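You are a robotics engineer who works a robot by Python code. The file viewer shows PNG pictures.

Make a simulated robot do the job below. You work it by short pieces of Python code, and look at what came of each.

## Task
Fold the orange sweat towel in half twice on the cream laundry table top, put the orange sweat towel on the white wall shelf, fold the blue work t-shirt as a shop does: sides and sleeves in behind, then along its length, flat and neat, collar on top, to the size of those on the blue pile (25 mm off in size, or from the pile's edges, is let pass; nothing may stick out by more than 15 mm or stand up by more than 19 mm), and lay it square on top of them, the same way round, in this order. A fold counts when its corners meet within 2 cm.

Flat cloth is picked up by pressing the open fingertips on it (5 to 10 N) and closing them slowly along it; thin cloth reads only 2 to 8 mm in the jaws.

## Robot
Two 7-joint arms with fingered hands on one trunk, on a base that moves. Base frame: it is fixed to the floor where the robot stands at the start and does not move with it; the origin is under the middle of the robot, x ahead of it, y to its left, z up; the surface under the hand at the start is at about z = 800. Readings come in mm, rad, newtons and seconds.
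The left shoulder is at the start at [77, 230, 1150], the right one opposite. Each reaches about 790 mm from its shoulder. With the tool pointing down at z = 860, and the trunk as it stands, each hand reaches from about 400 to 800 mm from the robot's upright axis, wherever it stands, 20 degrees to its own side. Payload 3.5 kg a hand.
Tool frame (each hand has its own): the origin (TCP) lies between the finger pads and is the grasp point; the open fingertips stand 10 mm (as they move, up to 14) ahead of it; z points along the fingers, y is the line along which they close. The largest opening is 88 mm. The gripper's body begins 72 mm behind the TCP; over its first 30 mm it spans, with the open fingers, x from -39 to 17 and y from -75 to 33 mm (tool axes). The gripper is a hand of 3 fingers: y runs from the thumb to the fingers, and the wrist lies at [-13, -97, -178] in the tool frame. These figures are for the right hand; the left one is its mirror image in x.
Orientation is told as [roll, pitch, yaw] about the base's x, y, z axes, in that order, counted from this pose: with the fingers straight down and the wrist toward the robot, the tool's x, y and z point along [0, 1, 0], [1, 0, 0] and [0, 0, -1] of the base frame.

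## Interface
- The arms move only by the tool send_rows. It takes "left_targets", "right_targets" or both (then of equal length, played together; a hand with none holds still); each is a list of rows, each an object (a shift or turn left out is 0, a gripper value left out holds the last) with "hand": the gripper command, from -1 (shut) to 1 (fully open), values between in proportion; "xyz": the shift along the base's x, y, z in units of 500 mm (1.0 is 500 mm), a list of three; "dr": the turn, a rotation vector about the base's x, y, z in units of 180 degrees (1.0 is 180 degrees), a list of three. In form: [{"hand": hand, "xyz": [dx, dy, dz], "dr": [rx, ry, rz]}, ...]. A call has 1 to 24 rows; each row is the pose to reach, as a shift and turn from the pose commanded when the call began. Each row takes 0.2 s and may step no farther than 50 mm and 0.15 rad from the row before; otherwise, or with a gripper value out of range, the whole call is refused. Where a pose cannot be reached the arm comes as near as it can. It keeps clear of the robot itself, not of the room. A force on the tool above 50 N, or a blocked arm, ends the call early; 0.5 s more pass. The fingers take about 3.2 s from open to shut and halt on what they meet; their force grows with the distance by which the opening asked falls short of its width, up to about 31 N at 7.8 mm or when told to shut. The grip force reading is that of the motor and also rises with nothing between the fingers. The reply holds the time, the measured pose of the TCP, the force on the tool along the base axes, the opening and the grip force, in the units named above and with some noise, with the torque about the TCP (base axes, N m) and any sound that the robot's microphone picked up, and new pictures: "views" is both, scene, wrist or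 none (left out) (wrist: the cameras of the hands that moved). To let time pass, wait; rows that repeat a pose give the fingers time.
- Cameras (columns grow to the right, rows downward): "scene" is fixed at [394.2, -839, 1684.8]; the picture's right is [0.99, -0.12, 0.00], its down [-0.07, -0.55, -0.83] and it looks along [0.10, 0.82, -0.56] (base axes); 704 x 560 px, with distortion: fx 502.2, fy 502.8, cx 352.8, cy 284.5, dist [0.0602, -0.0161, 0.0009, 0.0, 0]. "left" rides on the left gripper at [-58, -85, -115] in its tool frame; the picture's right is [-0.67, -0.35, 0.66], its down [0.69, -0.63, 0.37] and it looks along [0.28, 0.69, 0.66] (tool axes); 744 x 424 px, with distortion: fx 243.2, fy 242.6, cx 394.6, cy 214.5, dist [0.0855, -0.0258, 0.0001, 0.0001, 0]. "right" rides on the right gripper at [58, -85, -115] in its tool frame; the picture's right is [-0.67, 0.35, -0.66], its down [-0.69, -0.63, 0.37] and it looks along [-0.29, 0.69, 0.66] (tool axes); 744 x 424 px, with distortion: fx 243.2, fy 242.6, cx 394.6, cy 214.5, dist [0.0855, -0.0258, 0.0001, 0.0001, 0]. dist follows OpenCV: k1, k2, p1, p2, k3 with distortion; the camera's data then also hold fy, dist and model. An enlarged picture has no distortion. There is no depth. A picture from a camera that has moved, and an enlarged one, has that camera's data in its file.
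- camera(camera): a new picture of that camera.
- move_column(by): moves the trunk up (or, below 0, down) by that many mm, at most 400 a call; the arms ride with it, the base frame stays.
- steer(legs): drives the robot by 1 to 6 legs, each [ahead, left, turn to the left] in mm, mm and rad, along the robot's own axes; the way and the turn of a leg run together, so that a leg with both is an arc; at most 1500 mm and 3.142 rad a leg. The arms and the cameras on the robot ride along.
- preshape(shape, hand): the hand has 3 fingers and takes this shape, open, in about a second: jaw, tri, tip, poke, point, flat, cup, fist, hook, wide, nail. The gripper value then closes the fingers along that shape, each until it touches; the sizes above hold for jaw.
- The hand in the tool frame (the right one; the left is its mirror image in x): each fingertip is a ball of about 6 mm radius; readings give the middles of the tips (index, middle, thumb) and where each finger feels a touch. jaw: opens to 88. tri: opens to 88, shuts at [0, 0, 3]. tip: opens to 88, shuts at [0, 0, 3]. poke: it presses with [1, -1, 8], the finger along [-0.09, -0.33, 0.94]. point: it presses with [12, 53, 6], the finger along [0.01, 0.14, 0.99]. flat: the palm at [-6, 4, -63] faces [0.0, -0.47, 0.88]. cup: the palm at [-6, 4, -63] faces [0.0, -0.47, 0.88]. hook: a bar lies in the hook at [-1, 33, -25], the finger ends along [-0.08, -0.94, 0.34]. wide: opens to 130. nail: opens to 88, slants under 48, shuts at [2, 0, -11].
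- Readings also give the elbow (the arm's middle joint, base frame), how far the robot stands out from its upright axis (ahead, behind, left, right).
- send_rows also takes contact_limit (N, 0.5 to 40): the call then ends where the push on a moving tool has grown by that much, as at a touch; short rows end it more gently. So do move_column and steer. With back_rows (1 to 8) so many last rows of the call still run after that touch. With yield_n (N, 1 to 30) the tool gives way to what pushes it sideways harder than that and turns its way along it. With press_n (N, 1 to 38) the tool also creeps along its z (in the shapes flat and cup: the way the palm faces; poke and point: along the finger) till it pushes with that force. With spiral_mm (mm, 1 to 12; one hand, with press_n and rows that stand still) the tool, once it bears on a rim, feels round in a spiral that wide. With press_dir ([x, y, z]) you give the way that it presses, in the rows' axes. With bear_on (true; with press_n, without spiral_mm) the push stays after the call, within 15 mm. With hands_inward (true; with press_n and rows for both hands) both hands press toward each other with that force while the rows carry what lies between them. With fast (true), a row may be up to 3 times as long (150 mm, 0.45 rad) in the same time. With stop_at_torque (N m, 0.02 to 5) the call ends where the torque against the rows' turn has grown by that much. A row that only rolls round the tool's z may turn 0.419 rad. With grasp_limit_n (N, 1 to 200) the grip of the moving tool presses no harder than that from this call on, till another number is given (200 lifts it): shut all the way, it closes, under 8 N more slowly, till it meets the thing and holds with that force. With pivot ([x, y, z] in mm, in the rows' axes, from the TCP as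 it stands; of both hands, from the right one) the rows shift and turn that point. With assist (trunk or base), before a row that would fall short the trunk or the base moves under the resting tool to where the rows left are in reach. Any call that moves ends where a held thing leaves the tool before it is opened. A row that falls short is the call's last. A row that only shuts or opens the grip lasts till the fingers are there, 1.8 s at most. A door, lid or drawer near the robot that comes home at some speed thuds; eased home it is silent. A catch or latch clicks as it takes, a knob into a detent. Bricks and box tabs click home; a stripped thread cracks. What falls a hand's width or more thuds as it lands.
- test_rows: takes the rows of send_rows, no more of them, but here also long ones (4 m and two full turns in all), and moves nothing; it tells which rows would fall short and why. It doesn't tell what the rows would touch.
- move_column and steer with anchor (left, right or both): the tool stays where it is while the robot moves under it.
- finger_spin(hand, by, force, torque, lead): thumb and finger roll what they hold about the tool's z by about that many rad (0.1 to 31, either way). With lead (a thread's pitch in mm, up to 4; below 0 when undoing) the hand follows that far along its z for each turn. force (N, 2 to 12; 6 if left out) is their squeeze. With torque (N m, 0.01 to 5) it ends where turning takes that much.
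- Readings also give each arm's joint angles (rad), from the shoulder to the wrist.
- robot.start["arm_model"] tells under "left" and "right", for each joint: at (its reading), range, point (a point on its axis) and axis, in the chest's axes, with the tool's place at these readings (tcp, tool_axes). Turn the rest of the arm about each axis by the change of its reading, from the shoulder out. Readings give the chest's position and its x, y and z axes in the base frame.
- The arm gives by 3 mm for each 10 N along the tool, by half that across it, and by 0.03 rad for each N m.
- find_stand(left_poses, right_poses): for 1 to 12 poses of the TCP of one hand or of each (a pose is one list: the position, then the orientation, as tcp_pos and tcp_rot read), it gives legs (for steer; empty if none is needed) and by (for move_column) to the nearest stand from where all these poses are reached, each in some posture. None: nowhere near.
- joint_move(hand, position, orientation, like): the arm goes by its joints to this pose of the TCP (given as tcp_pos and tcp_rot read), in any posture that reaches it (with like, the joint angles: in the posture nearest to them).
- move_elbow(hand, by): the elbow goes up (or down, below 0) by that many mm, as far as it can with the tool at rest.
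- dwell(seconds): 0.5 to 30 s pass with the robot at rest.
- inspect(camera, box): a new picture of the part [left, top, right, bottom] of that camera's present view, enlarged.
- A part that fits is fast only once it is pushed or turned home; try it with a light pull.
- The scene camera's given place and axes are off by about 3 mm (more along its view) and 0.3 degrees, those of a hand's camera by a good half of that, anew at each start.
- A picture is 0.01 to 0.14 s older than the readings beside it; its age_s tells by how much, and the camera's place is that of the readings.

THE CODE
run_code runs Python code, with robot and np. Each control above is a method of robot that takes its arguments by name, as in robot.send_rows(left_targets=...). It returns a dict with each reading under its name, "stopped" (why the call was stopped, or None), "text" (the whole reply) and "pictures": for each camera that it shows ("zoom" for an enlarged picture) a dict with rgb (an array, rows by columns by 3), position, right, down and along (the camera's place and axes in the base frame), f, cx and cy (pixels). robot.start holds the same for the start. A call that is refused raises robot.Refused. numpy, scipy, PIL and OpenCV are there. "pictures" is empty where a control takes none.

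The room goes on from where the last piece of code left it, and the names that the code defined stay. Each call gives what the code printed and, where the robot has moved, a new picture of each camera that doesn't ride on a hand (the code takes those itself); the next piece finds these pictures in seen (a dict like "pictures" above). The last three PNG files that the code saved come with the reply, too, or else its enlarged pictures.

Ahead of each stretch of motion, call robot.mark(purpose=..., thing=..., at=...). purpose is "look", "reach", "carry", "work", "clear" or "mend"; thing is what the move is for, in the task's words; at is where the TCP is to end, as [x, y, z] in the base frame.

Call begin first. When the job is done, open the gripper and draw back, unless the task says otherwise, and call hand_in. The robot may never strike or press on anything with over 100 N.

Request:
begin()

```text
The code runs in /workdir/runs/start0.
time_s: 0.0
left_tcp_pos: [444.6, 236.9, 1402.0]
left_tcp_rot: [0.0, 0.0, 0.0]
left_force: [0.0, 0.0, 0.0]
left_torque: [0.0, 0.0, 0.0]
left_grip_width: 87.6
left_gripper_force: 0.1
left_shape: jaw
left_fingertips: [[-5.3, 49.1, 2.1], [8.5, 49.6, 3.1], [0.4, -50.1, 0.7]]
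left_joint angles: [2.58, 1.216, -1.306, 1.264, 2.693, -2.445, 1.593]
left_elbow: [219.0, 389.0, 1364.0]
right_tcp_pos: [333.8, -77.7, 1336.0]
right_tcp_rot: [0.0, 0.002, 0.002]
right_force: [0.0, 0.0, 0.0]
right_torque: [0.0, 0.0, 0.0]
right_grip_width: 87.6
right_gripper_force: 0.1
right_shape: jaw
right_fingertips: [[4.7, 49.2, 2.3], [-9.0, 48.6, 3.2], [0.4, -50.2, 0.7]]
right_joint angles: [2.717, 1.087, -1.306, 1.751, -1.974, 2.283, -2.653]
right_elbow: [207.0, -351.0, 1395.0]
trunk travel left (down, up): [-201.0, 254.0]
robot x, y, heading: [-0.5, -2.0, -0.001]
stands out: [510.0, 260.0, 460.0, 410.0]
chest position: [24.2, 0.5, 1122.6]
chest axes: [[0.985, -0.0001, -0.1724], [0.0, 1.0, -0.0004], [0.1724, 0.0004, 0.985]]
at 0 s; pictures: scene
```

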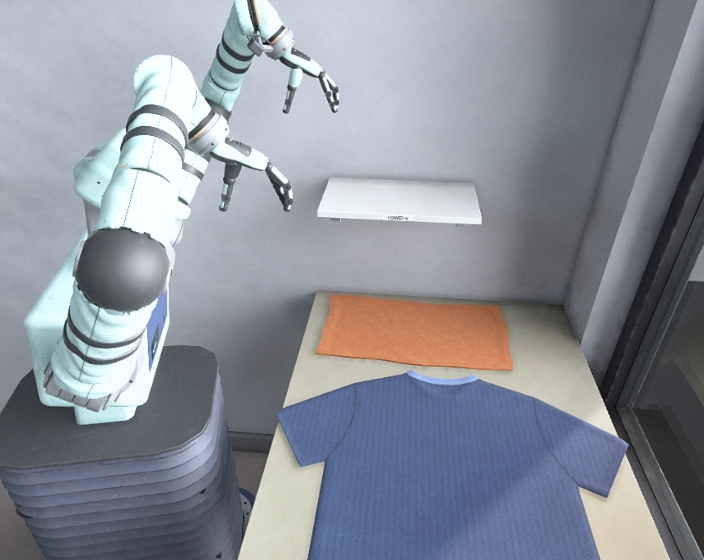

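```python
import json
from PIL import Image
s=robot.start
for k,v in s.items():
    if k not in('pictures','text'): print(k, v)
for k,p in s['pictures'].items():
    print(k,{a:b for a,b in p.items() if a!='rgb'})
for c in ['left','right']:
    r=robot.camera(camera=c)
    p=r['pictures'][c]
    print(c,{a:b for a,b in p.items() if a!='rgb'})
    Image.fromarray(p['rgb']).save(f'{c}0.png')
```

```text
stopped None
time_s 0.0
left_tcp_pos [444.6, 236.9, 1402.0]
left_tcp_rot [0.0, 0.0, 0.0]
left_force [0.0, 0.0, 0.0]
left_torque [0.0, 0.0, 0.0]
left_grip_width 87.6
left_gripper_force 0.1
left_shape jaw
left_fingertips [[-5.3, 49.1, 2.1], [8.5, 49.6, 3.1], [0.4, -50.1, 0.7]]
left_joint angles [2.58, 1.216, -1.306, 1.264, 2.693, -2.445, 1.593]
left_elbow [219.0, 389.0, 1364.0]
right_tcp_pos [333.8, -77.7, 1336.0]
right_tcp_rot [0.0, 0.002, 0.002]
right_force [0.0, 0.0, 0.0]
right_torque [0.0, 0.0, 0.0]
right_grip_width 87.6
right_gripper_force 0.1
right_shape jaw
right_fingertips [[4.7, 49.2, 2.3], [-9.0, 48.6, 3.2], [0.4, -50.2, 0.7]]
right_joint angles [2.717, 1.087, -1.306, 1.751, -1.974, 2.283, -2.653]
right_elbow [207.0, -351.0, 1395.0]
trunk travel left (down, up) [-201.0, 254.0]
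robot x, y, heading [-0.5, -2.0, -0.001]
stands out [510.0, 260.0, 460.0, 410.0]
chest position [24.2, 0.5, 1122.6]
chest axes [[0.985, -0.0001, -0.1724], [0.0, 1.0, -0.0004], [0.1724, 0.0004, 0.985]]
arm_model {'left': {'at': [2.57977, 1.21667, -1.30603, 1.26292, 2.69269, -2.44521, 1.59401], 'range': [[-1.15192, 2.96706], [-0.40143, 2.56563], [-2.56563, 2.56563], [0.03491, 2.51327], [-2.86234, 2.86234], [-2.86234, 2.86234], [-3.00197, 3.00197]], 'point': [[36.9, 172.5, 0.9], [47.4, 229.1, 36.1], [76.5, 283.8, 101.8], [149.8, 388.5, 271.9], [182.1, 359.7, 357.5], [235.3, 248.3, 507.6], [275.6, 248.3, 470.2]], 'axis': [[0.0008, -0.9552, -0.2959], [-0.8476, -0.1577, 0.5066], [-0.3222, -0.6057, -0.7275], [0.9284, -0.0519, -0.3679], [-0.274, 0.5731, -0.7724], [-0.9556, 0.0198, -0.2939], [-0.7327, -0.0003, 0.6806]], 'slides': [False, False, False, False, False, False, False], 'tcp': [361.9, 235.7, 349.6], 'tool_axes': [[-0.0003, 1.0, 0.0001], [0.9845, 0.0003, 0.1756], [0.1756, 0.0002, -0.9845]]}, 'right': {'at': [2.7173, 1.08682, -1.30533, 1.75109, -1.97344, 2.28289, -2.65307], 'range': [[-1.15192, 2.96706], [-0.40143, 2.56563], [-2.56563, 2.56563], [0.03491, 2.51327], [-2.86234, 2.86234], [-2.86234, 2.86234], [-3.00197, 3.00197]], 'point': [[36.9, -173.5, 0.8], [45.0, -229.6, 37.1], [71.1, -273.6, 111.6], [133.1, -351.1, 299.8], [140.4, -274.5, 357.0], [138.2, -91.8, 423.3], [178.4, -91.7, 385.8]], 'axis': [[-0.0007, -0.9555, 0.2951], [0.9124, -0.1214, -0.3909], [0.2886, -0.4866, 0.8246], [-0.9566, -0.1098, 0.27], [-0.0116, 0.9399, 0.3412], [0.0868, 0.7649, -0.6383], [0.731, 0.0016, -0.6824]], 'slides': [False, False, False, False, False, False, False], 'tcp': [264.4, -78.8, 265.0], 'tool_axes': [[-0.002, 1.0, 0.0002], [0.9849, 0.0019, 0.1731], [0.1731, 0.0005, -0.9849]]}}
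scene {'position': array([ 394.2, -839. , 1684.8]), 'right': array([ 0.9924, -0.1234,  0.    ]), 'down': array([-0.0687, -0.5525, -0.8307]), 'along': array([ 0.1025,  0.8243, -0.5568]), 'f': 502.2, 'cx': 352.8, 'cy': 284.5, 'fy': 502.8, 'dist': array([ 0.0602, -0.0161,  0.0009,  0.    ,  0.    ]), 'model': 'radial', 'age_s': 0.043}
right {'position': array([ 249.6,  -19.4, 1451.4]), 'right': array([ 0.3521, -0.67  ,  0.6536]), 'down': array([-0.6295, -0.6863, -0.3644]), 'along': array([ 0.6928, -0.2831, -0.6633]), 'f': 243.2, 'cx': 394.6, 'cy': 214.5, 'fy': 242.6, 'dist': array([ 0.0855, -0.0258,  0.0001,  0.0001,  0.    ]), 'model': 'radial', 'age_s': 0.042}
left {'position': array([ 359.2,  179.3, 1517.2]), 'right': array([-0.349 , -0.6696, -0.6557]), 'down': array([-0.6303,  0.6854, -0.3646]), 'along': array([ 0.6936,  0.2859, -0.6612]), 'f': 243.2, 'cx': 394.6, 'cy': 214.5, 'fy': 242.6, 'dist': array([ 0.0855, -0.0258,  0.0001,  0.0001,  0.    ]), 'model': 'radial', 'age_s': 0.034}
left {'position': array([ 359.2,  179.3, 1517.2]), 'right': array([-0.349 , -0.6696, -0.6557]), 'down': array([-0.6303,  0.6854, -0.3646]), 'along': array([ 0.6936,  0.2859, -0.6612]), 'f': 243.2, 'cx': 394.6, 'cy': 214.5, 'fy': 242.6, 'dist': array([ 0.0855, -0.0258,  0.0001,  0.0001,  0.    ]), 'model': 'radial', 'age_s': 0.034}
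right {'position': array([ 249.6,  -19.4, 1451.4]), 'right': array([ 0.3521, -0.67  ,  0.6536]), 'down': array([-0.6295, -0.6863, -0.3644]), 'along': array([ 0.6928, -0.2831, -0.6633]), 'f': 243.2, 'cx': 394.6, 'cy': 214.5, 'fy': 242.6, 'dist': array([ 0.0855, -0.0258,  0.0001,  0.0001,  0.    ]), 'model': 'radial', 'age_s': 0.042}
at 0 s; pictures: left0.png, right0.png
```

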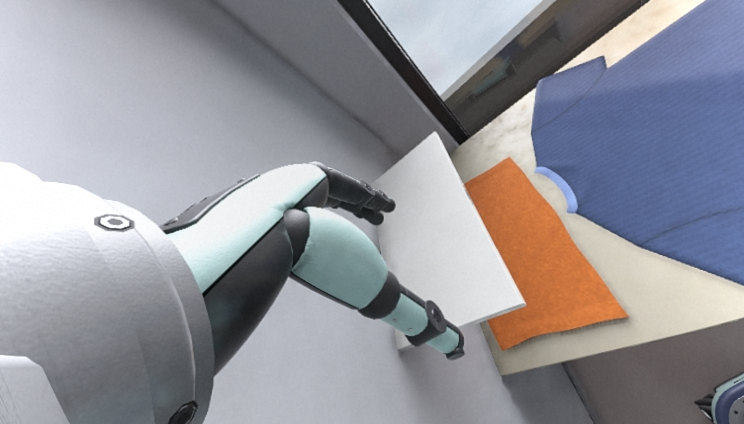

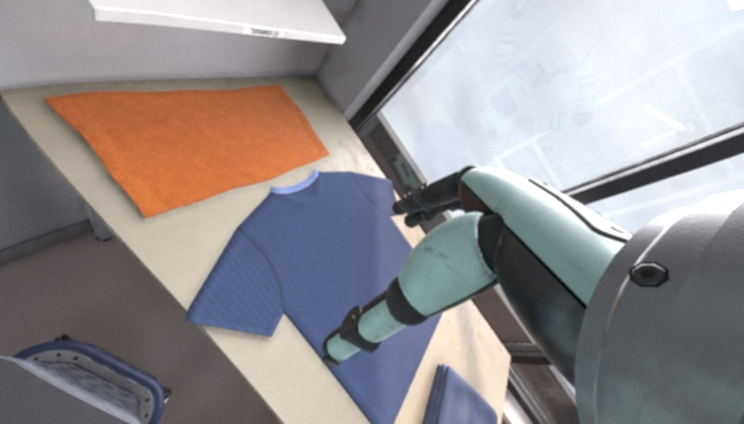

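```python
import cv2
from scipy.spatial.transform import Rotation as Rot
def K(p):
    return np.array([[p['f'],0,p['cx']],[0,p.get('fy',p['f']),p['cy']],[0,0,1.]])
def D(p):
    d=p.get('dist',None)
    return np.zeros(5) if d is None else np.array(d,float)
def Rm(p):
    return np.array([p['right'],p['down'],p['along']],float)
def ray(p,u,v):
    n=cv2.undistortPointsIter(np.array([[[u,v]]],float),K(p),D(p),None,None,(cv2.TERM_CRITERIA_COUNT|cv2.TERM_CRITERIA_EPS,100,1e-9))[0,0]
    d=Rm(p).T@np.array([n[0],n[1],1]); return d/np.linalg.norm(d)
def hit(p,u,v,z):
    d=ray(p,u,v); o=np.array(p['position'],float); return o+d*(z-o[2])/d[2]
def proj(p,P):
    P=np.atleast_2d(np.array(P,float)); c=(P-np.array(p['position']))@Rm(p).T
    x=c[:,0]/c[:,2]; y=c[:,1]/c[:,2]; k1,k2,p1,p2,k3=D(p); r2=x*x+y*y
    f=1+k1*r2+k2*r2**2+k3*r2**3
    xd=x*f+2*p1*x*y+p2*(r2+2*x*x); yd=y*f+p1*(r2+2*y*y)+2*p2*x*y
    k=K(p); out=np.stack([k[0,0]*xd+k[0,2],k[1,1]*yd+k[1,2]],1)
    out[(c[:,2]<=1)|(r2>3.6)]=-1e4
    return out
def tri(obs):
    A=np.zeros((3,3));b=np.zeros(3)
    for p,u,v in obs:
        d=ray(p,u,v);M=np.eye(3)-np.outer(d,d);A+=M;b+=M@np.array(p['position'])
    X=np.linalg.solve(A,b)
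    return X,[round(float(np.linalg.norm(np.cross(X-np.array(p['position']),ray(p,u,v)))),1) for p,u,v in obs]
def ortho(p,z,xr,yr,s=1.0,grid=50,name=None):
    # picture: columns = +x, rows = -y (as scene camera sees it)
    xs=np.arange(xr[0],xr[1],1/s); ys=np.arange(yr[1],yr[0],-1/s)
    X,Y=np.meshgrid(xs,ys); uv=proj(p,np.stack([X.ravel(),Y.ravel(),np.full(X.size,z)],1))
    im=cv2.remap(np.ascontiguousarray(p['rgb']),uv[:,0].reshape(X.shape).astype(np.float32),uv[:,1].reshape(X.shape).astype(np.float32),cv2.INTER_CUBIC)
    if grid:
        ov=im.copy()
        for x in range(int(np.ceil(xr[0]/grid))*grid,int(xr[1]),grid):
            c=int(round((x-xr[0])*s)); cv2.line(ov,(c,0),(c,im.shape[0]),(255,255,0),1)
        for y in range(int(np.ceil(yr[0]/grid))*grid,int(yr[1]),grid):
            r=int(round((yr[1]-y)*s)); cv2.line(ov,(0,r),(im.shape[1],r),(255,255,0),1)
        im=cv2.addWeighted(ov,0.25,im,0.75,0)
        g2=grid*2 if grid*s<45 else grid
        for x in range(int(np.ceil(xr[0]/g2))*g2,int(xr[1]),g2):
            cv2.putText(im,str(x),(int((x-xr[0])*s)+2,12),0,0.4,(255,0,0),1)
        for y in range(int(np.ceil(yr[0]/g2))*g2,int(yr[1]),g2):
            cv2.putText(im,str(y),(2,int((yr[1]-y)*s)-2),0,0.4,(255,0,0),1)
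    if name: Image.fromarray(im).save(name)
    return im
S0=robot.start['pictures']['scene']
L0=robot.camera(camera='left')['pictures']['left']; R0=robot.camera(camera='right')['pictures']['right']
print('towel near-right corner', tri([(S0,317,353),(L0,628,317),(R0,145,217)]))
print('towel near-left corner', tri([(S0,331,295),(L0,503,350),(R0,46,98)]))
print('towel far-left', tri([(S0,505,307),(R0,281,85)]))
print('towel far-right', tri([(S0,513,370),(L0,509,157),(R0,329,154)]))
print('table corner', tri([(S0,316,291),(L0,501,376),(R0,0,91)]))
print('shelf', tri([(S0,318,212),(L0,526,303)]),tri([(S0,481,218),(L0,437,132),(R0,345,37)]))
ortho(S0,800,(300,1300),(-700,800),0.7,name='o1.png')
ortho(R0,800,(300,1300),(-1100,800),0.55,name='o2.png')
ortho(L0,800,(300,1300),(-1100,800),0.55,name='o3.png');
```

```text
towel near-right corner (array([422.67014   , 157.28247422, 805.02607445]), [1.2, 2.2, 3.0])
towel near-left corner (array([483.62801917, 408.3017111 , 810.93252411]), [1.6, 2.0, 2.4])
towel far-left (array([989.58985259, 302.91427178, 792.08345932]), [3.6, 3.6])
towel far-right (array([905.48624017,  34.69094309, 805.31691209]), [0.2, 3.8, 3.8])
table corner (array([443.99021371, 450.75465331, 801.35603957]), [5.1, 3.4, 2.6])
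shelf (array([ 446.20948418,  233.35220211, 1171.21502712]), [0.7, 0.7]) (array([ 807.91233378,  150.64097796, 1172.54011447]), [2.2, 3.2, 3.6])
at 0 s; pictures: o1.png, o2.png, o3.png
```

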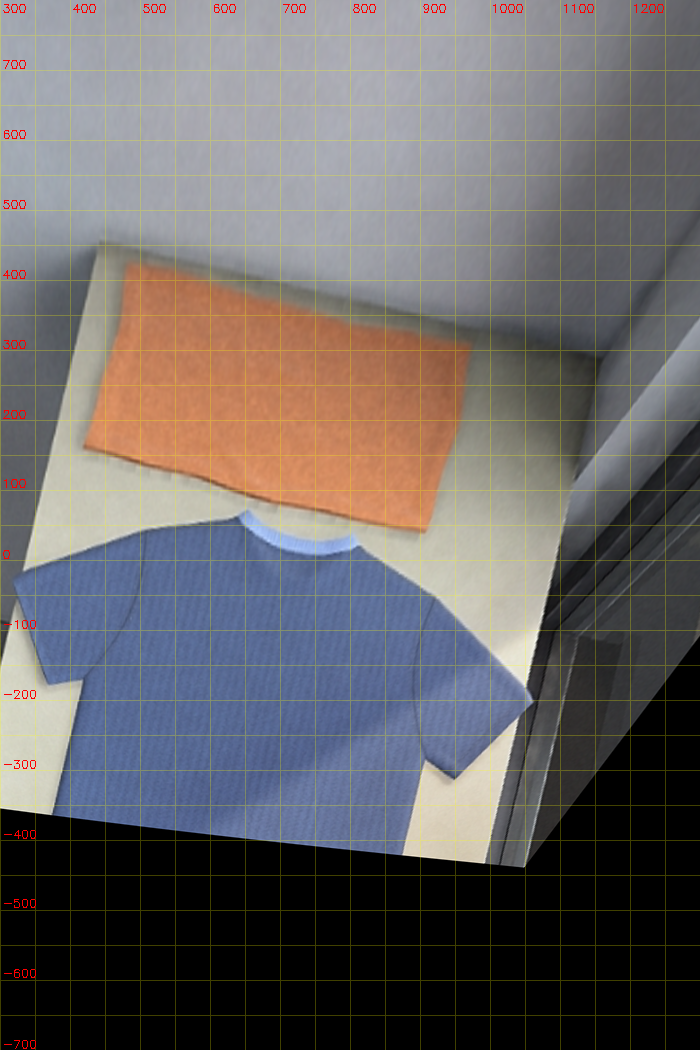

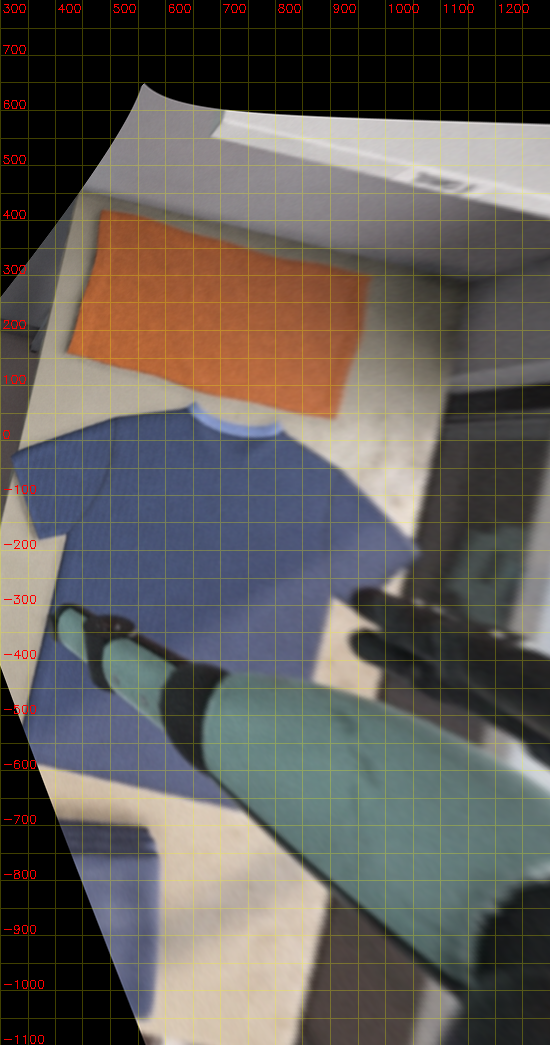

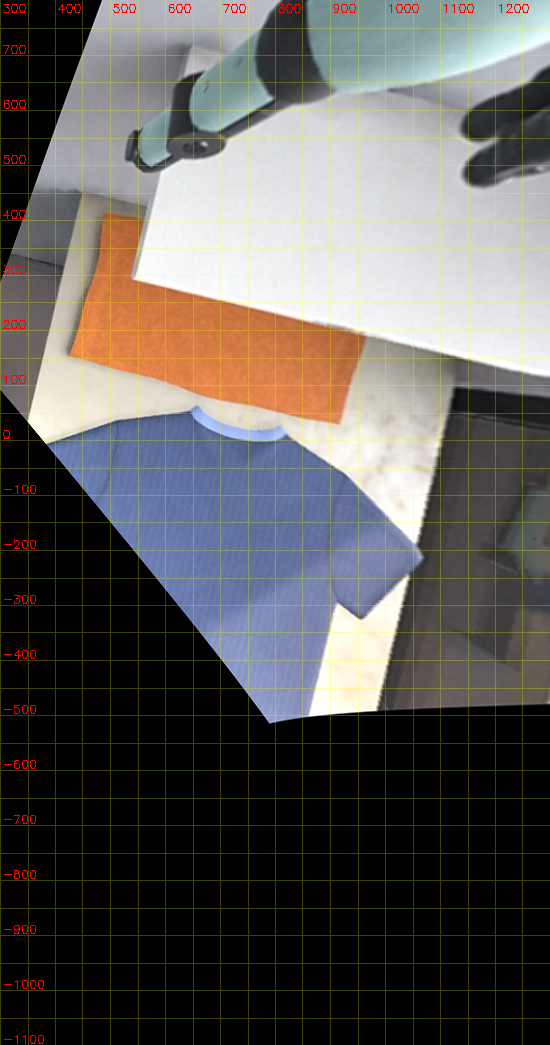

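```python
print(hit(S0,316,291,800),hit(S0,239,556,800),hit(S0,563,305,800),hit(S0,664,556,800))
TH=np.radians(-13.0)
EU=np.array([np.cos(TH),np.sin(TH),0]); EV=np.array([-np.sin(TH),np.cos(TH),0]); EZ=np.array([0,0,1.])
def W(u,v,z=800): return EU*u+EV*v+EZ*z
def T(P): P=np.array(P,float); return np.array([P@EU,P@EV,P[2]])
def orthoT(p,z,ur,vr,s=1.0,grid=50,name=None):
    q=dict(p); Rt=np.array([EU,EV,EZ])
    for k in('position','right','down','along'): q[k]=Rt@np.array(p[k],float)
    return ortho(q,z,ur,vr,s,grid,name)
orthoT(S0,800,(250,1150),(-350,620),1.0,name='o1.png')
orthoT(R0,800,(250,1150),(-1100,620),0.6,name='o2.png')
z=robot.inspect(camera='right',box=[380,310,540,424])['pictures']['zoom']
Image.fromarray(z['rgb']).save('z.png')
```

```text
[439.28371579 449.07685061 800.        ] [ 256.99886283 -342.64408531  800.        ] [1160.24949091  286.7726804   800.        ] [ 985.55839391 -426.73049732  800.        ]
at 0 s; pictures: o1.png, o2.png, z.png
```

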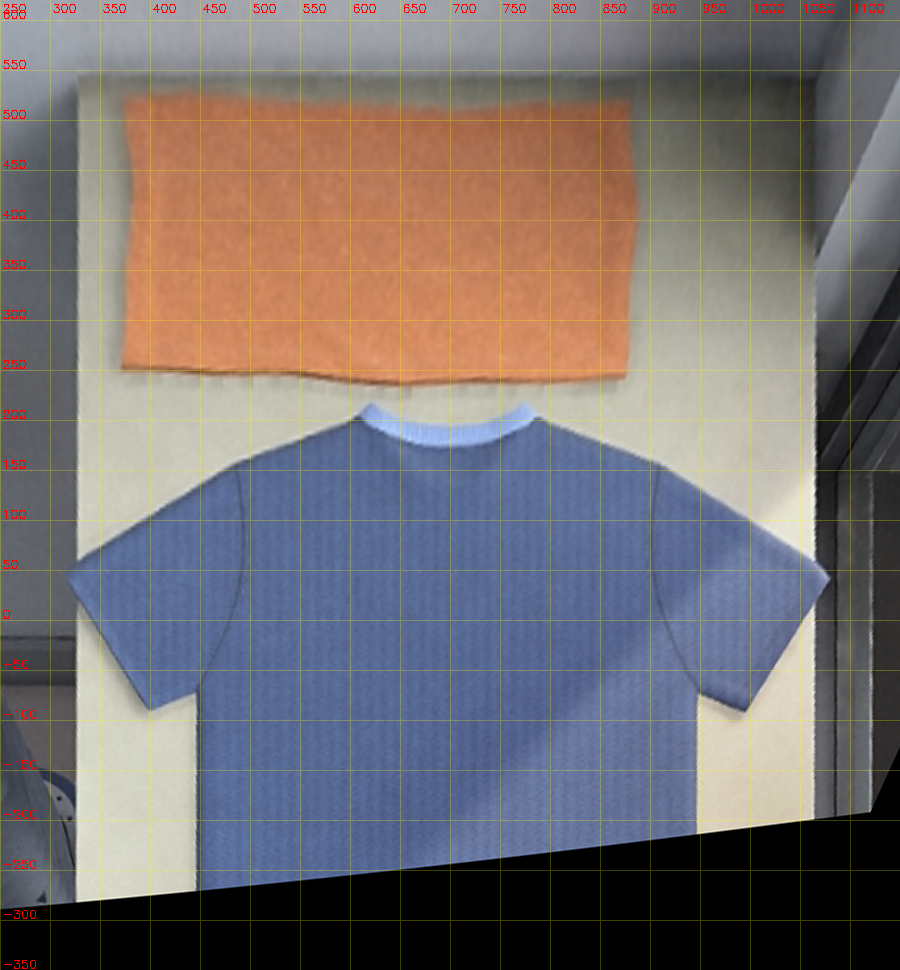

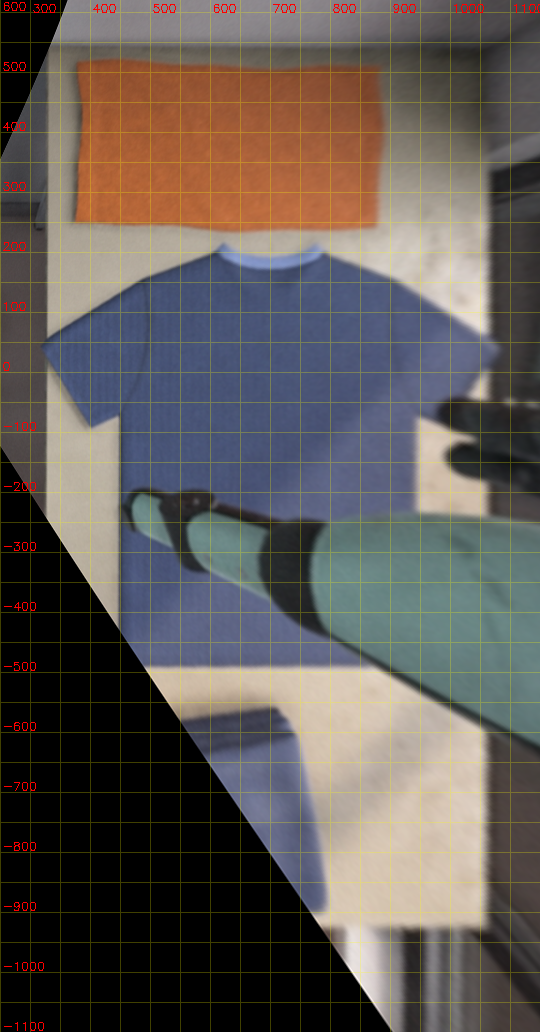

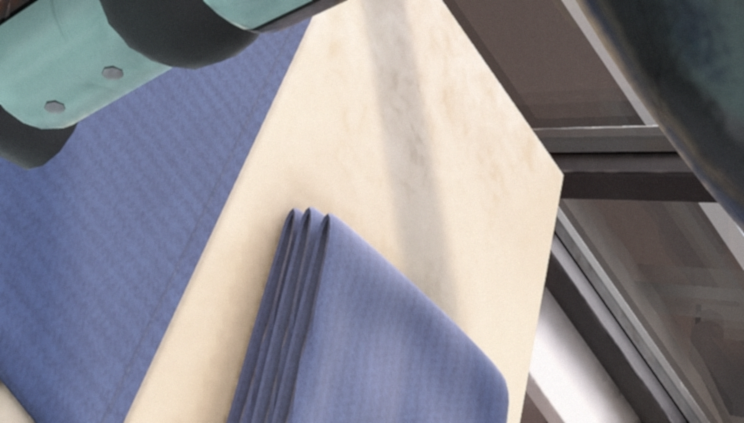

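```python
def pose(u,v,z,yaw=0,pitch=0,roll=0):
    R=Rot.from_euler('z',TH)*Rot.from_euler('xyz',np.radians([roll,pitch,yaw]))
    return [float(x) for x in W(u,v,z)]+[float(x) for x in R.as_euler('xyz')]
def show(r):
    print(r['text'])
for name,l,r in [
 ('far end both',[pose(850,470,805),pose(400,470,805)],[pose(850,300,805),pose(400,300,805)]),
 ('far end both pitched',[pose(850,470,805,0,-25),pose(400,470,805)],[pose(850,300,805,0,-25),pose(400,300,805)]),
 ('left only',[pose(850,385,805),pose(400,385,805)],None),
 ('shirt far',[pose(930,80,805)],[pose(930,-400,805)]),
 ('shirt far p',[pose(930,80,805,0,-25)],[pose(930,-400,805,0,-25)]),
 ]:
    try:
        kw={}
        if l: kw['left_poses']=l
        if r: kw['right_poses']=r
        q=robot.find_stand(**kw); print(name,{k:v for k,v in q.items() if k not in('pictures',)})
    except robot.Refused as e: print(name,'refused',e)
```

```text
far end both {'stopped': None, 'text': 'legs: None\nby: None', 'legs': None, 'by': None}
far end both pitched {'stopped': None, 'text': 'legs: None\nby: None', 'legs': None, 'by': None}
left only {'stopped': None, 'text': 'legs: [[225.0, -150.0, 0.0], [0.0, 0.0, -0.262]]\nby: -100.0', 'legs': [[225.0, -150.0, 0.0], [0.0, 0.0, -0.262]], 'by': -100.0}
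shirt far {'stopped': None, 'text': 'legs: [[225.0, -150.0, 0.0], [0.0, 0.0, -0.262]]\nby: -100.0', 'legs': [[225.0, -150.0, 0.0], [0.0, 0.0, -0.262]], 'by': -100.0}
shirt far p {'stopped': None, 'text': 'legs: [[225.0, -75.0, 0.0], [0.0, 0.0, -0.262]]\nby: -100.0', 'legs': [[225.0, -75.0, 0.0], [0.0, 0.0, -0.262]], 'by': -100.0}
at 0 s; pictures: scene
```

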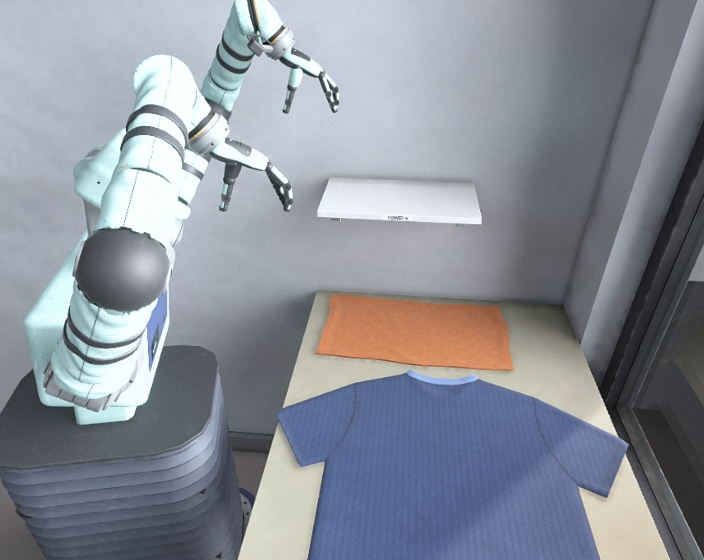

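```python
for i,b in enumerate([[0,300,330,560],[300,150,500,250],[380,350,520,420]]):
    z=robot.inspect(camera='scene',box=b)['pictures']['zoom']
    Image.fromarray(z['rgb']).save(f'z{i}.png')
    globals()[f'Z{i}']=z
    print({a:b for a,b in z.items() if a!='rgb'},z['rgb'].shape)
```

```text
{'position': array([ 394.2, -839. , 1684.8]), 'right': array([ 0.9924, -0.1234,  0.    ]), 'down': array([-0.0687, -0.5525, -0.8307]), 'along': array([ 0.1025,  0.8243, -0.5568]), 'f': 1098.5, 'cx': 752.9, 'cy': -30.6, 'age_s': 0.043} (563, 704, 3)
{'position': array([ 394.2, -839. , 1684.8]), 'right': array([ 0.9924, -0.1234,  0.    ]), 'down': array([-0.0687, -0.5525, -0.8307]), 'along': array([ 0.1025,  0.8243, -0.5568]), 'f': 1774.9, 'cx': 186.2, 'cy': 578.5, 'age_s': 0.043} (563, 704, 3)
{'position': array([ 394.2, -839. , 1684.8]), 'right': array([ 0.9924, -0.1234,  0.    ]), 'down': array([-0.0687, -0.5525, -0.8307]), 'along': array([ 0.1025,  0.8243, -0.5568]), 'f': 2546.2, 'cx': -137.4, 'cy': -224.5, 'age_s': 0.043} (563, 704, 3)
at 0 s; pictures: z0.png, z1.png, z2.png
```

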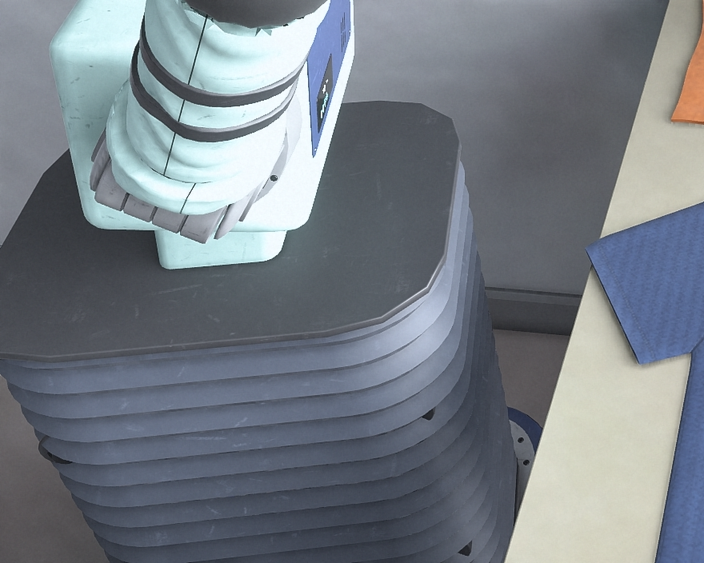

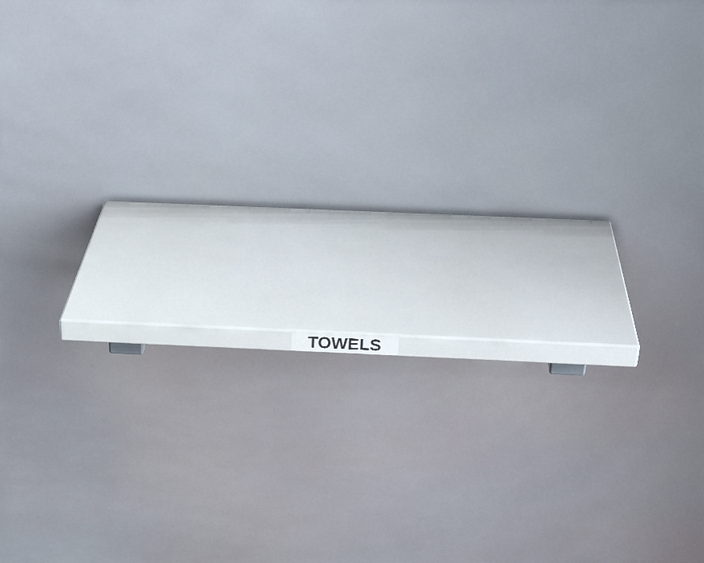

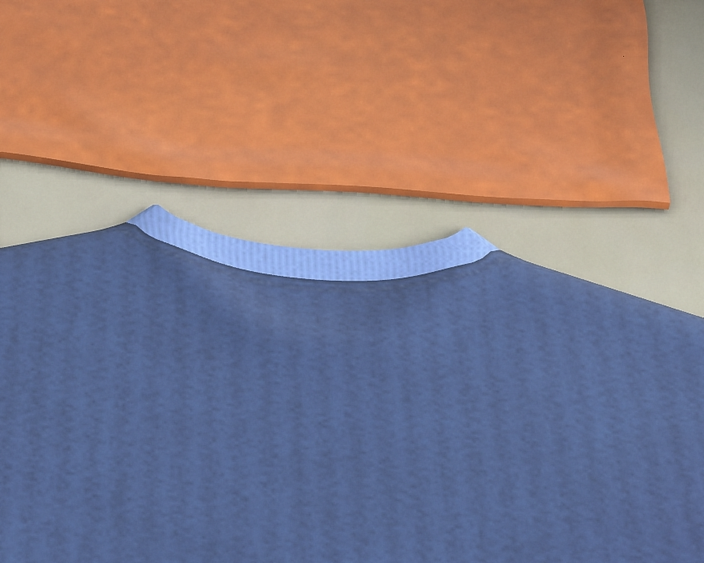

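```python
for z in (800,850,880,900,920,950):
    print(z,[np.round(hit(Z0,u,v,z)[:2]).tolist() for u,v in [(30,356),(335,328),(382,316),(429,286),(459,145),(450,118),(420,103),(360,100)]])
print('shelf')
for z in (1165,1172,1180):
    print(z,[np.round(T(hit(Z1,u,v,z))[:2]).tolist() for u,v in [(61,319),(638,346),(610,222),(107,202)]])
P=hit(Z1,61,319,1172); 
for z in (1150,1155,1160): print(z,T(hit(Z1,61,340,z)))
AM=robot.start['arm_model']
def fk(side,q,chest_p,chest_R):
    m=AM[side]; Tm=np.eye(4); pts=[]
    for i in range(7):
        a=np.array(m['axis'][i]);a=a/np.linalg.norm(a);p=np.array(m['point'][i])
        pts.append((Tm@np.r_[p,1])[:3])
        R=Rot.from_rotvec(a*(q[i]-m['at'][i])).as_matrix(); J=np.eye(4);J[:3,:3]=R;J[:3,3]=p-R@p
        Tm=Tm@J
    tcp=(Tm@np.r_[m['tcp'],1])[:3]; ax=Tm[:3,:3]@np.array(m['tool_axes']).T
    return chest_p+chest_R@tcp, chest_R@ax, np.array([chest_p+chest_R@p for p in pts])
cp=np.array(s['chest position']); cR=np.array(s['chest axes']).T
for side in('left','right'):
    t,ax,pts=fk(side,s[side+'_joint angles'],cp,cR); print(side,t,np.round(pts),np.linalg.norm(np.diff(pts,axis=0),axis=1))
def rows_to(dx,dr=(0,0,0),n=1): return [{'xyz':list(np.array(dx)/500*(i+1)/n),'dr':list(np.array(dr)/180*(i+1)/n)} for i in range(n)]
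for u,v in [(400,470),(600,385),(700,385),(780,385),(850,385)]:
    d=W(u,v,810)-np.array(s['left_tcp_pos'])
    print(u,v,robot.test_rows(left_targets=rows_to(d,(0,0,0),2))['text'])
```

```text
800 [[-205.0, -98.0], [76.0, -101.0], [119.0, -92.0], [161.0, -60.0], [171.0, 148.0], [156.0, 197.0], [116.0, 230.0], [42.0, 244.0]]
850 [[-171.0, -140.0], [94.0, -142.0], [135.0, -134.0], [174.0, -104.0], [184.0, 92.0], [169.0, 139.0], [132.0, 169.0], [62.0, 183.0]]
880 [[-151.0, -165.0], [105.0, -167.0], [144.0, -159.0], [182.0, -130.0], [191.0, 58.0], [177.0, 103.0], [141.0, 133.0], [74.0, 146.0]]
900 [[-137.0, -182.0], [112.0, -184.0], [151.0, -176.0], [187.0, -148.0], [196.0, 36.0], [183.0, 80.0], [148.0, 109.0], [82.0, 122.0]]
920 [[-123.0, -199.0], [119.0, -201.0], [157.0, -193.0], [193.0, -165.0], [201.0, 14.0], [188.0, 57.0], [154.0, 85.0], [90.0, 98.0]]
950 [[-103.0, -224.0], [130.0, -226.0], [166.0, -218.0], [200.0, -192.0], [209.0, -20.0], [196.0, 21.0], [163.0, 48.0], [102.0, 61.0]]
shelf
1165 [[377.0, 346.0], [759.0, 344.0], [760.0, 554.0], [379.0, 554.0]]
1172 [[380.0, 331.0], [756.0, 330.0], [758.0, 536.0], [381.0, 537.0]]
1180 [[383.0, 315.0], [753.0, 313.0], [755.0, 517.0], [384.0, 517.0]]
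1150 [ 376.50186326  344.41779864 1150.        ]
1155 [ 378.33739758  334.38378053 1155.        ]
1160 [ 380.1729319   324.34976241 1160.        ]
left [ 440.77461706  235.7775862  1404.37505782] [[  61.  173. 1117.]
 [  77.  230. 1150.]
 [ 117.  284. 1210.]
 [ 219.  389. 1365.]
 [ 265.  360. 1443.]
 [ 343.  248. 1582.]
 [ 377.  248. 1538.]] [ 67.4741867   90.30537179 212.76020555  95.9149321  194.34257169
  54.97899069]
right [ 330.6327454   -78.39939152 1337.96082067] [[  61. -173. 1117.]
 [  75. -229. 1151.]
 [ 113. -273. 1220.]
 [ 207. -351. 1395.]
 [ 224. -274. 1450.]
 [ 234.  -91. 1516.]
 [ 267.  -91. 1472.]] [ 67.30854955  90.3723485  212.76167255  95.87769167 194.37016253
  54.97398721]
400 470 every row is in reach
left fingertips at the last pose, as now bent (base frame): [[543.0, 362.0, 810.0], [544.0, 376.0, 809.0], [444.0, 367.0, 810.0]]
600 385 every row is in reach
left fingertips at the last pose, as now bent (base frame): [[719.0, 235.0, 810.0], [720.0, 249.0, 809.0], [620.0, 240.0, 810.0]]
700 385 left hand would fall short: row 2 (row 2: the arm is stretched; short by 20.0 mm and 0.0 rad; the last pose is in reach with the trunk moved by -100.0 mm; with assist the robot looks for a place from which the rows are in reach)
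left fingertips at the last pose, as now bent (base frame): [[816.0, 212.0, 810.0], [817.0, 226.0, 809.0], [717.0, 217.0, 810.0]]
780 385 left hand would fall short: row 2 (row 2: the arm is stretched; short by 133.0 mm and 0.0 rad; the last pose is in reach with the trunk moved by -150.0 mm; with assist the robot looks for a place from which the rows are in reach)
left fingertips at the last pose, as now bent (base frame): [[894.0, 194.0, 810.0], [895.0, 208.0, 809.0], [795.0, 199.0, 810.0]]
850 385 left hand would fall short: row 2 (row 2: the arm is stretched; short by 231.0 mm and 0.0 rad; no clear posture reaches the last pose from here; it does with the base 200.0 mm ahead and 0.0 to the left and the trunk moved by -150.0; with assist the robot looks for a place from which the rows are in reach)
left fingertips at the last pose, as now bent (base frame): [[962.0, 178.0, 810.0], [963.0, 192.0, 809.0], [863.0, 183.0, 810.0]]
at 0 s; pictures: scene
```

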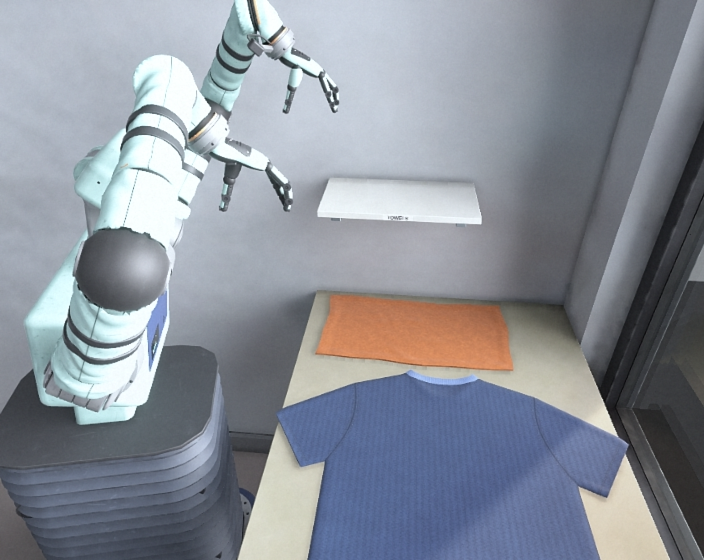

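```python
z=robot.inspect(camera='right',box=[0,80,280,424])['pictures']['zoom']; Image.fromarray(z['rgb']).save('z0.png'); ZR=z
z=robot.inspect(camera='right',box=[40,160,170,260])['pictures']['zoom']; Image.fromarray(z['rgb']).save('z1.png'); ZR2=z
z=robot.inspect(camera='left',box=[480,290,744,424])['pictures']['zoom']; Image.fromarray(z['rgb']).save('z2.png'); ZL=z
for name,l,r in [
 ('L 900',[pose(900,0,805)],None),
 ('L 1000',[pose(1000,0,805)],None),
 ('L 1050',[pose(1050,0,805)],None),
 ('L 1100',[pose(1100,0,805)],None),
 ('R 900',None,[pose(900,-300,805)]),
 ('R 1000',None,[pose(1000,-300,805)]),
 ('R 1050',None,[pose(1050,-300,805)]),
 ('R towel',None,[pose(850,300,805)]),
 ('L towel',[pose(850,470,805)],None),
 ]:
    kw={}
    if l: kw['left_poses']=l
    if r: kw['right_poses']=r
    q=robot.find_stand(**kw)
    print(name,q['legs'],q['by'], T([*q['legs'][0][:2],0]) if q['legs'] else None)
```

```text
L 900 [[225.0, -75.0, 0.0], [0.0, 0.0, -0.262]] -100.0 [236.10459365 -22.46376763   0.        ]
L 1000 [[225.0, 0.0, 0.0], [0.0, 0.0, -1.047]] -100.0 [219.23326458  50.61398723   0.        ]
L 1050 [[225.0, 0.0, 0.0], [0.0, 0.0, -1.047]] -100.0 [219.23326458  50.61398723   0.        ]
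L 1100 [[225.0, 0.0, 0.0], [0.0, 0.0, -1.047]] -100.0 [219.23326458  50.61398723   0.        ]
R 900 [[150.0, -75.0, 0.0]] -100.0 [163.02683879 -39.33509671   0.        ]
R 1000 [[225.0, -75.0, 0.0]] -100.0 [236.10459365 -22.46376763   0.        ]
R 1050 [[225.0, -75.0, 0.0]] -100.0 [236.10459365 -22.46376763   0.        ]
R towel [[225.0, 75.0, 0.0], [0.0, 0.0, 0.262]] -100.0 [202.3619355  123.69174209   0.        ]
L towel [[225.0, 0.0, 0.0], [0.0, 0.0, -0.262]] -100.0 [219.23326458  50.61398723   0.        ]
at 0 s; pictures: scene, z0.png, z1.png, z2.png
```

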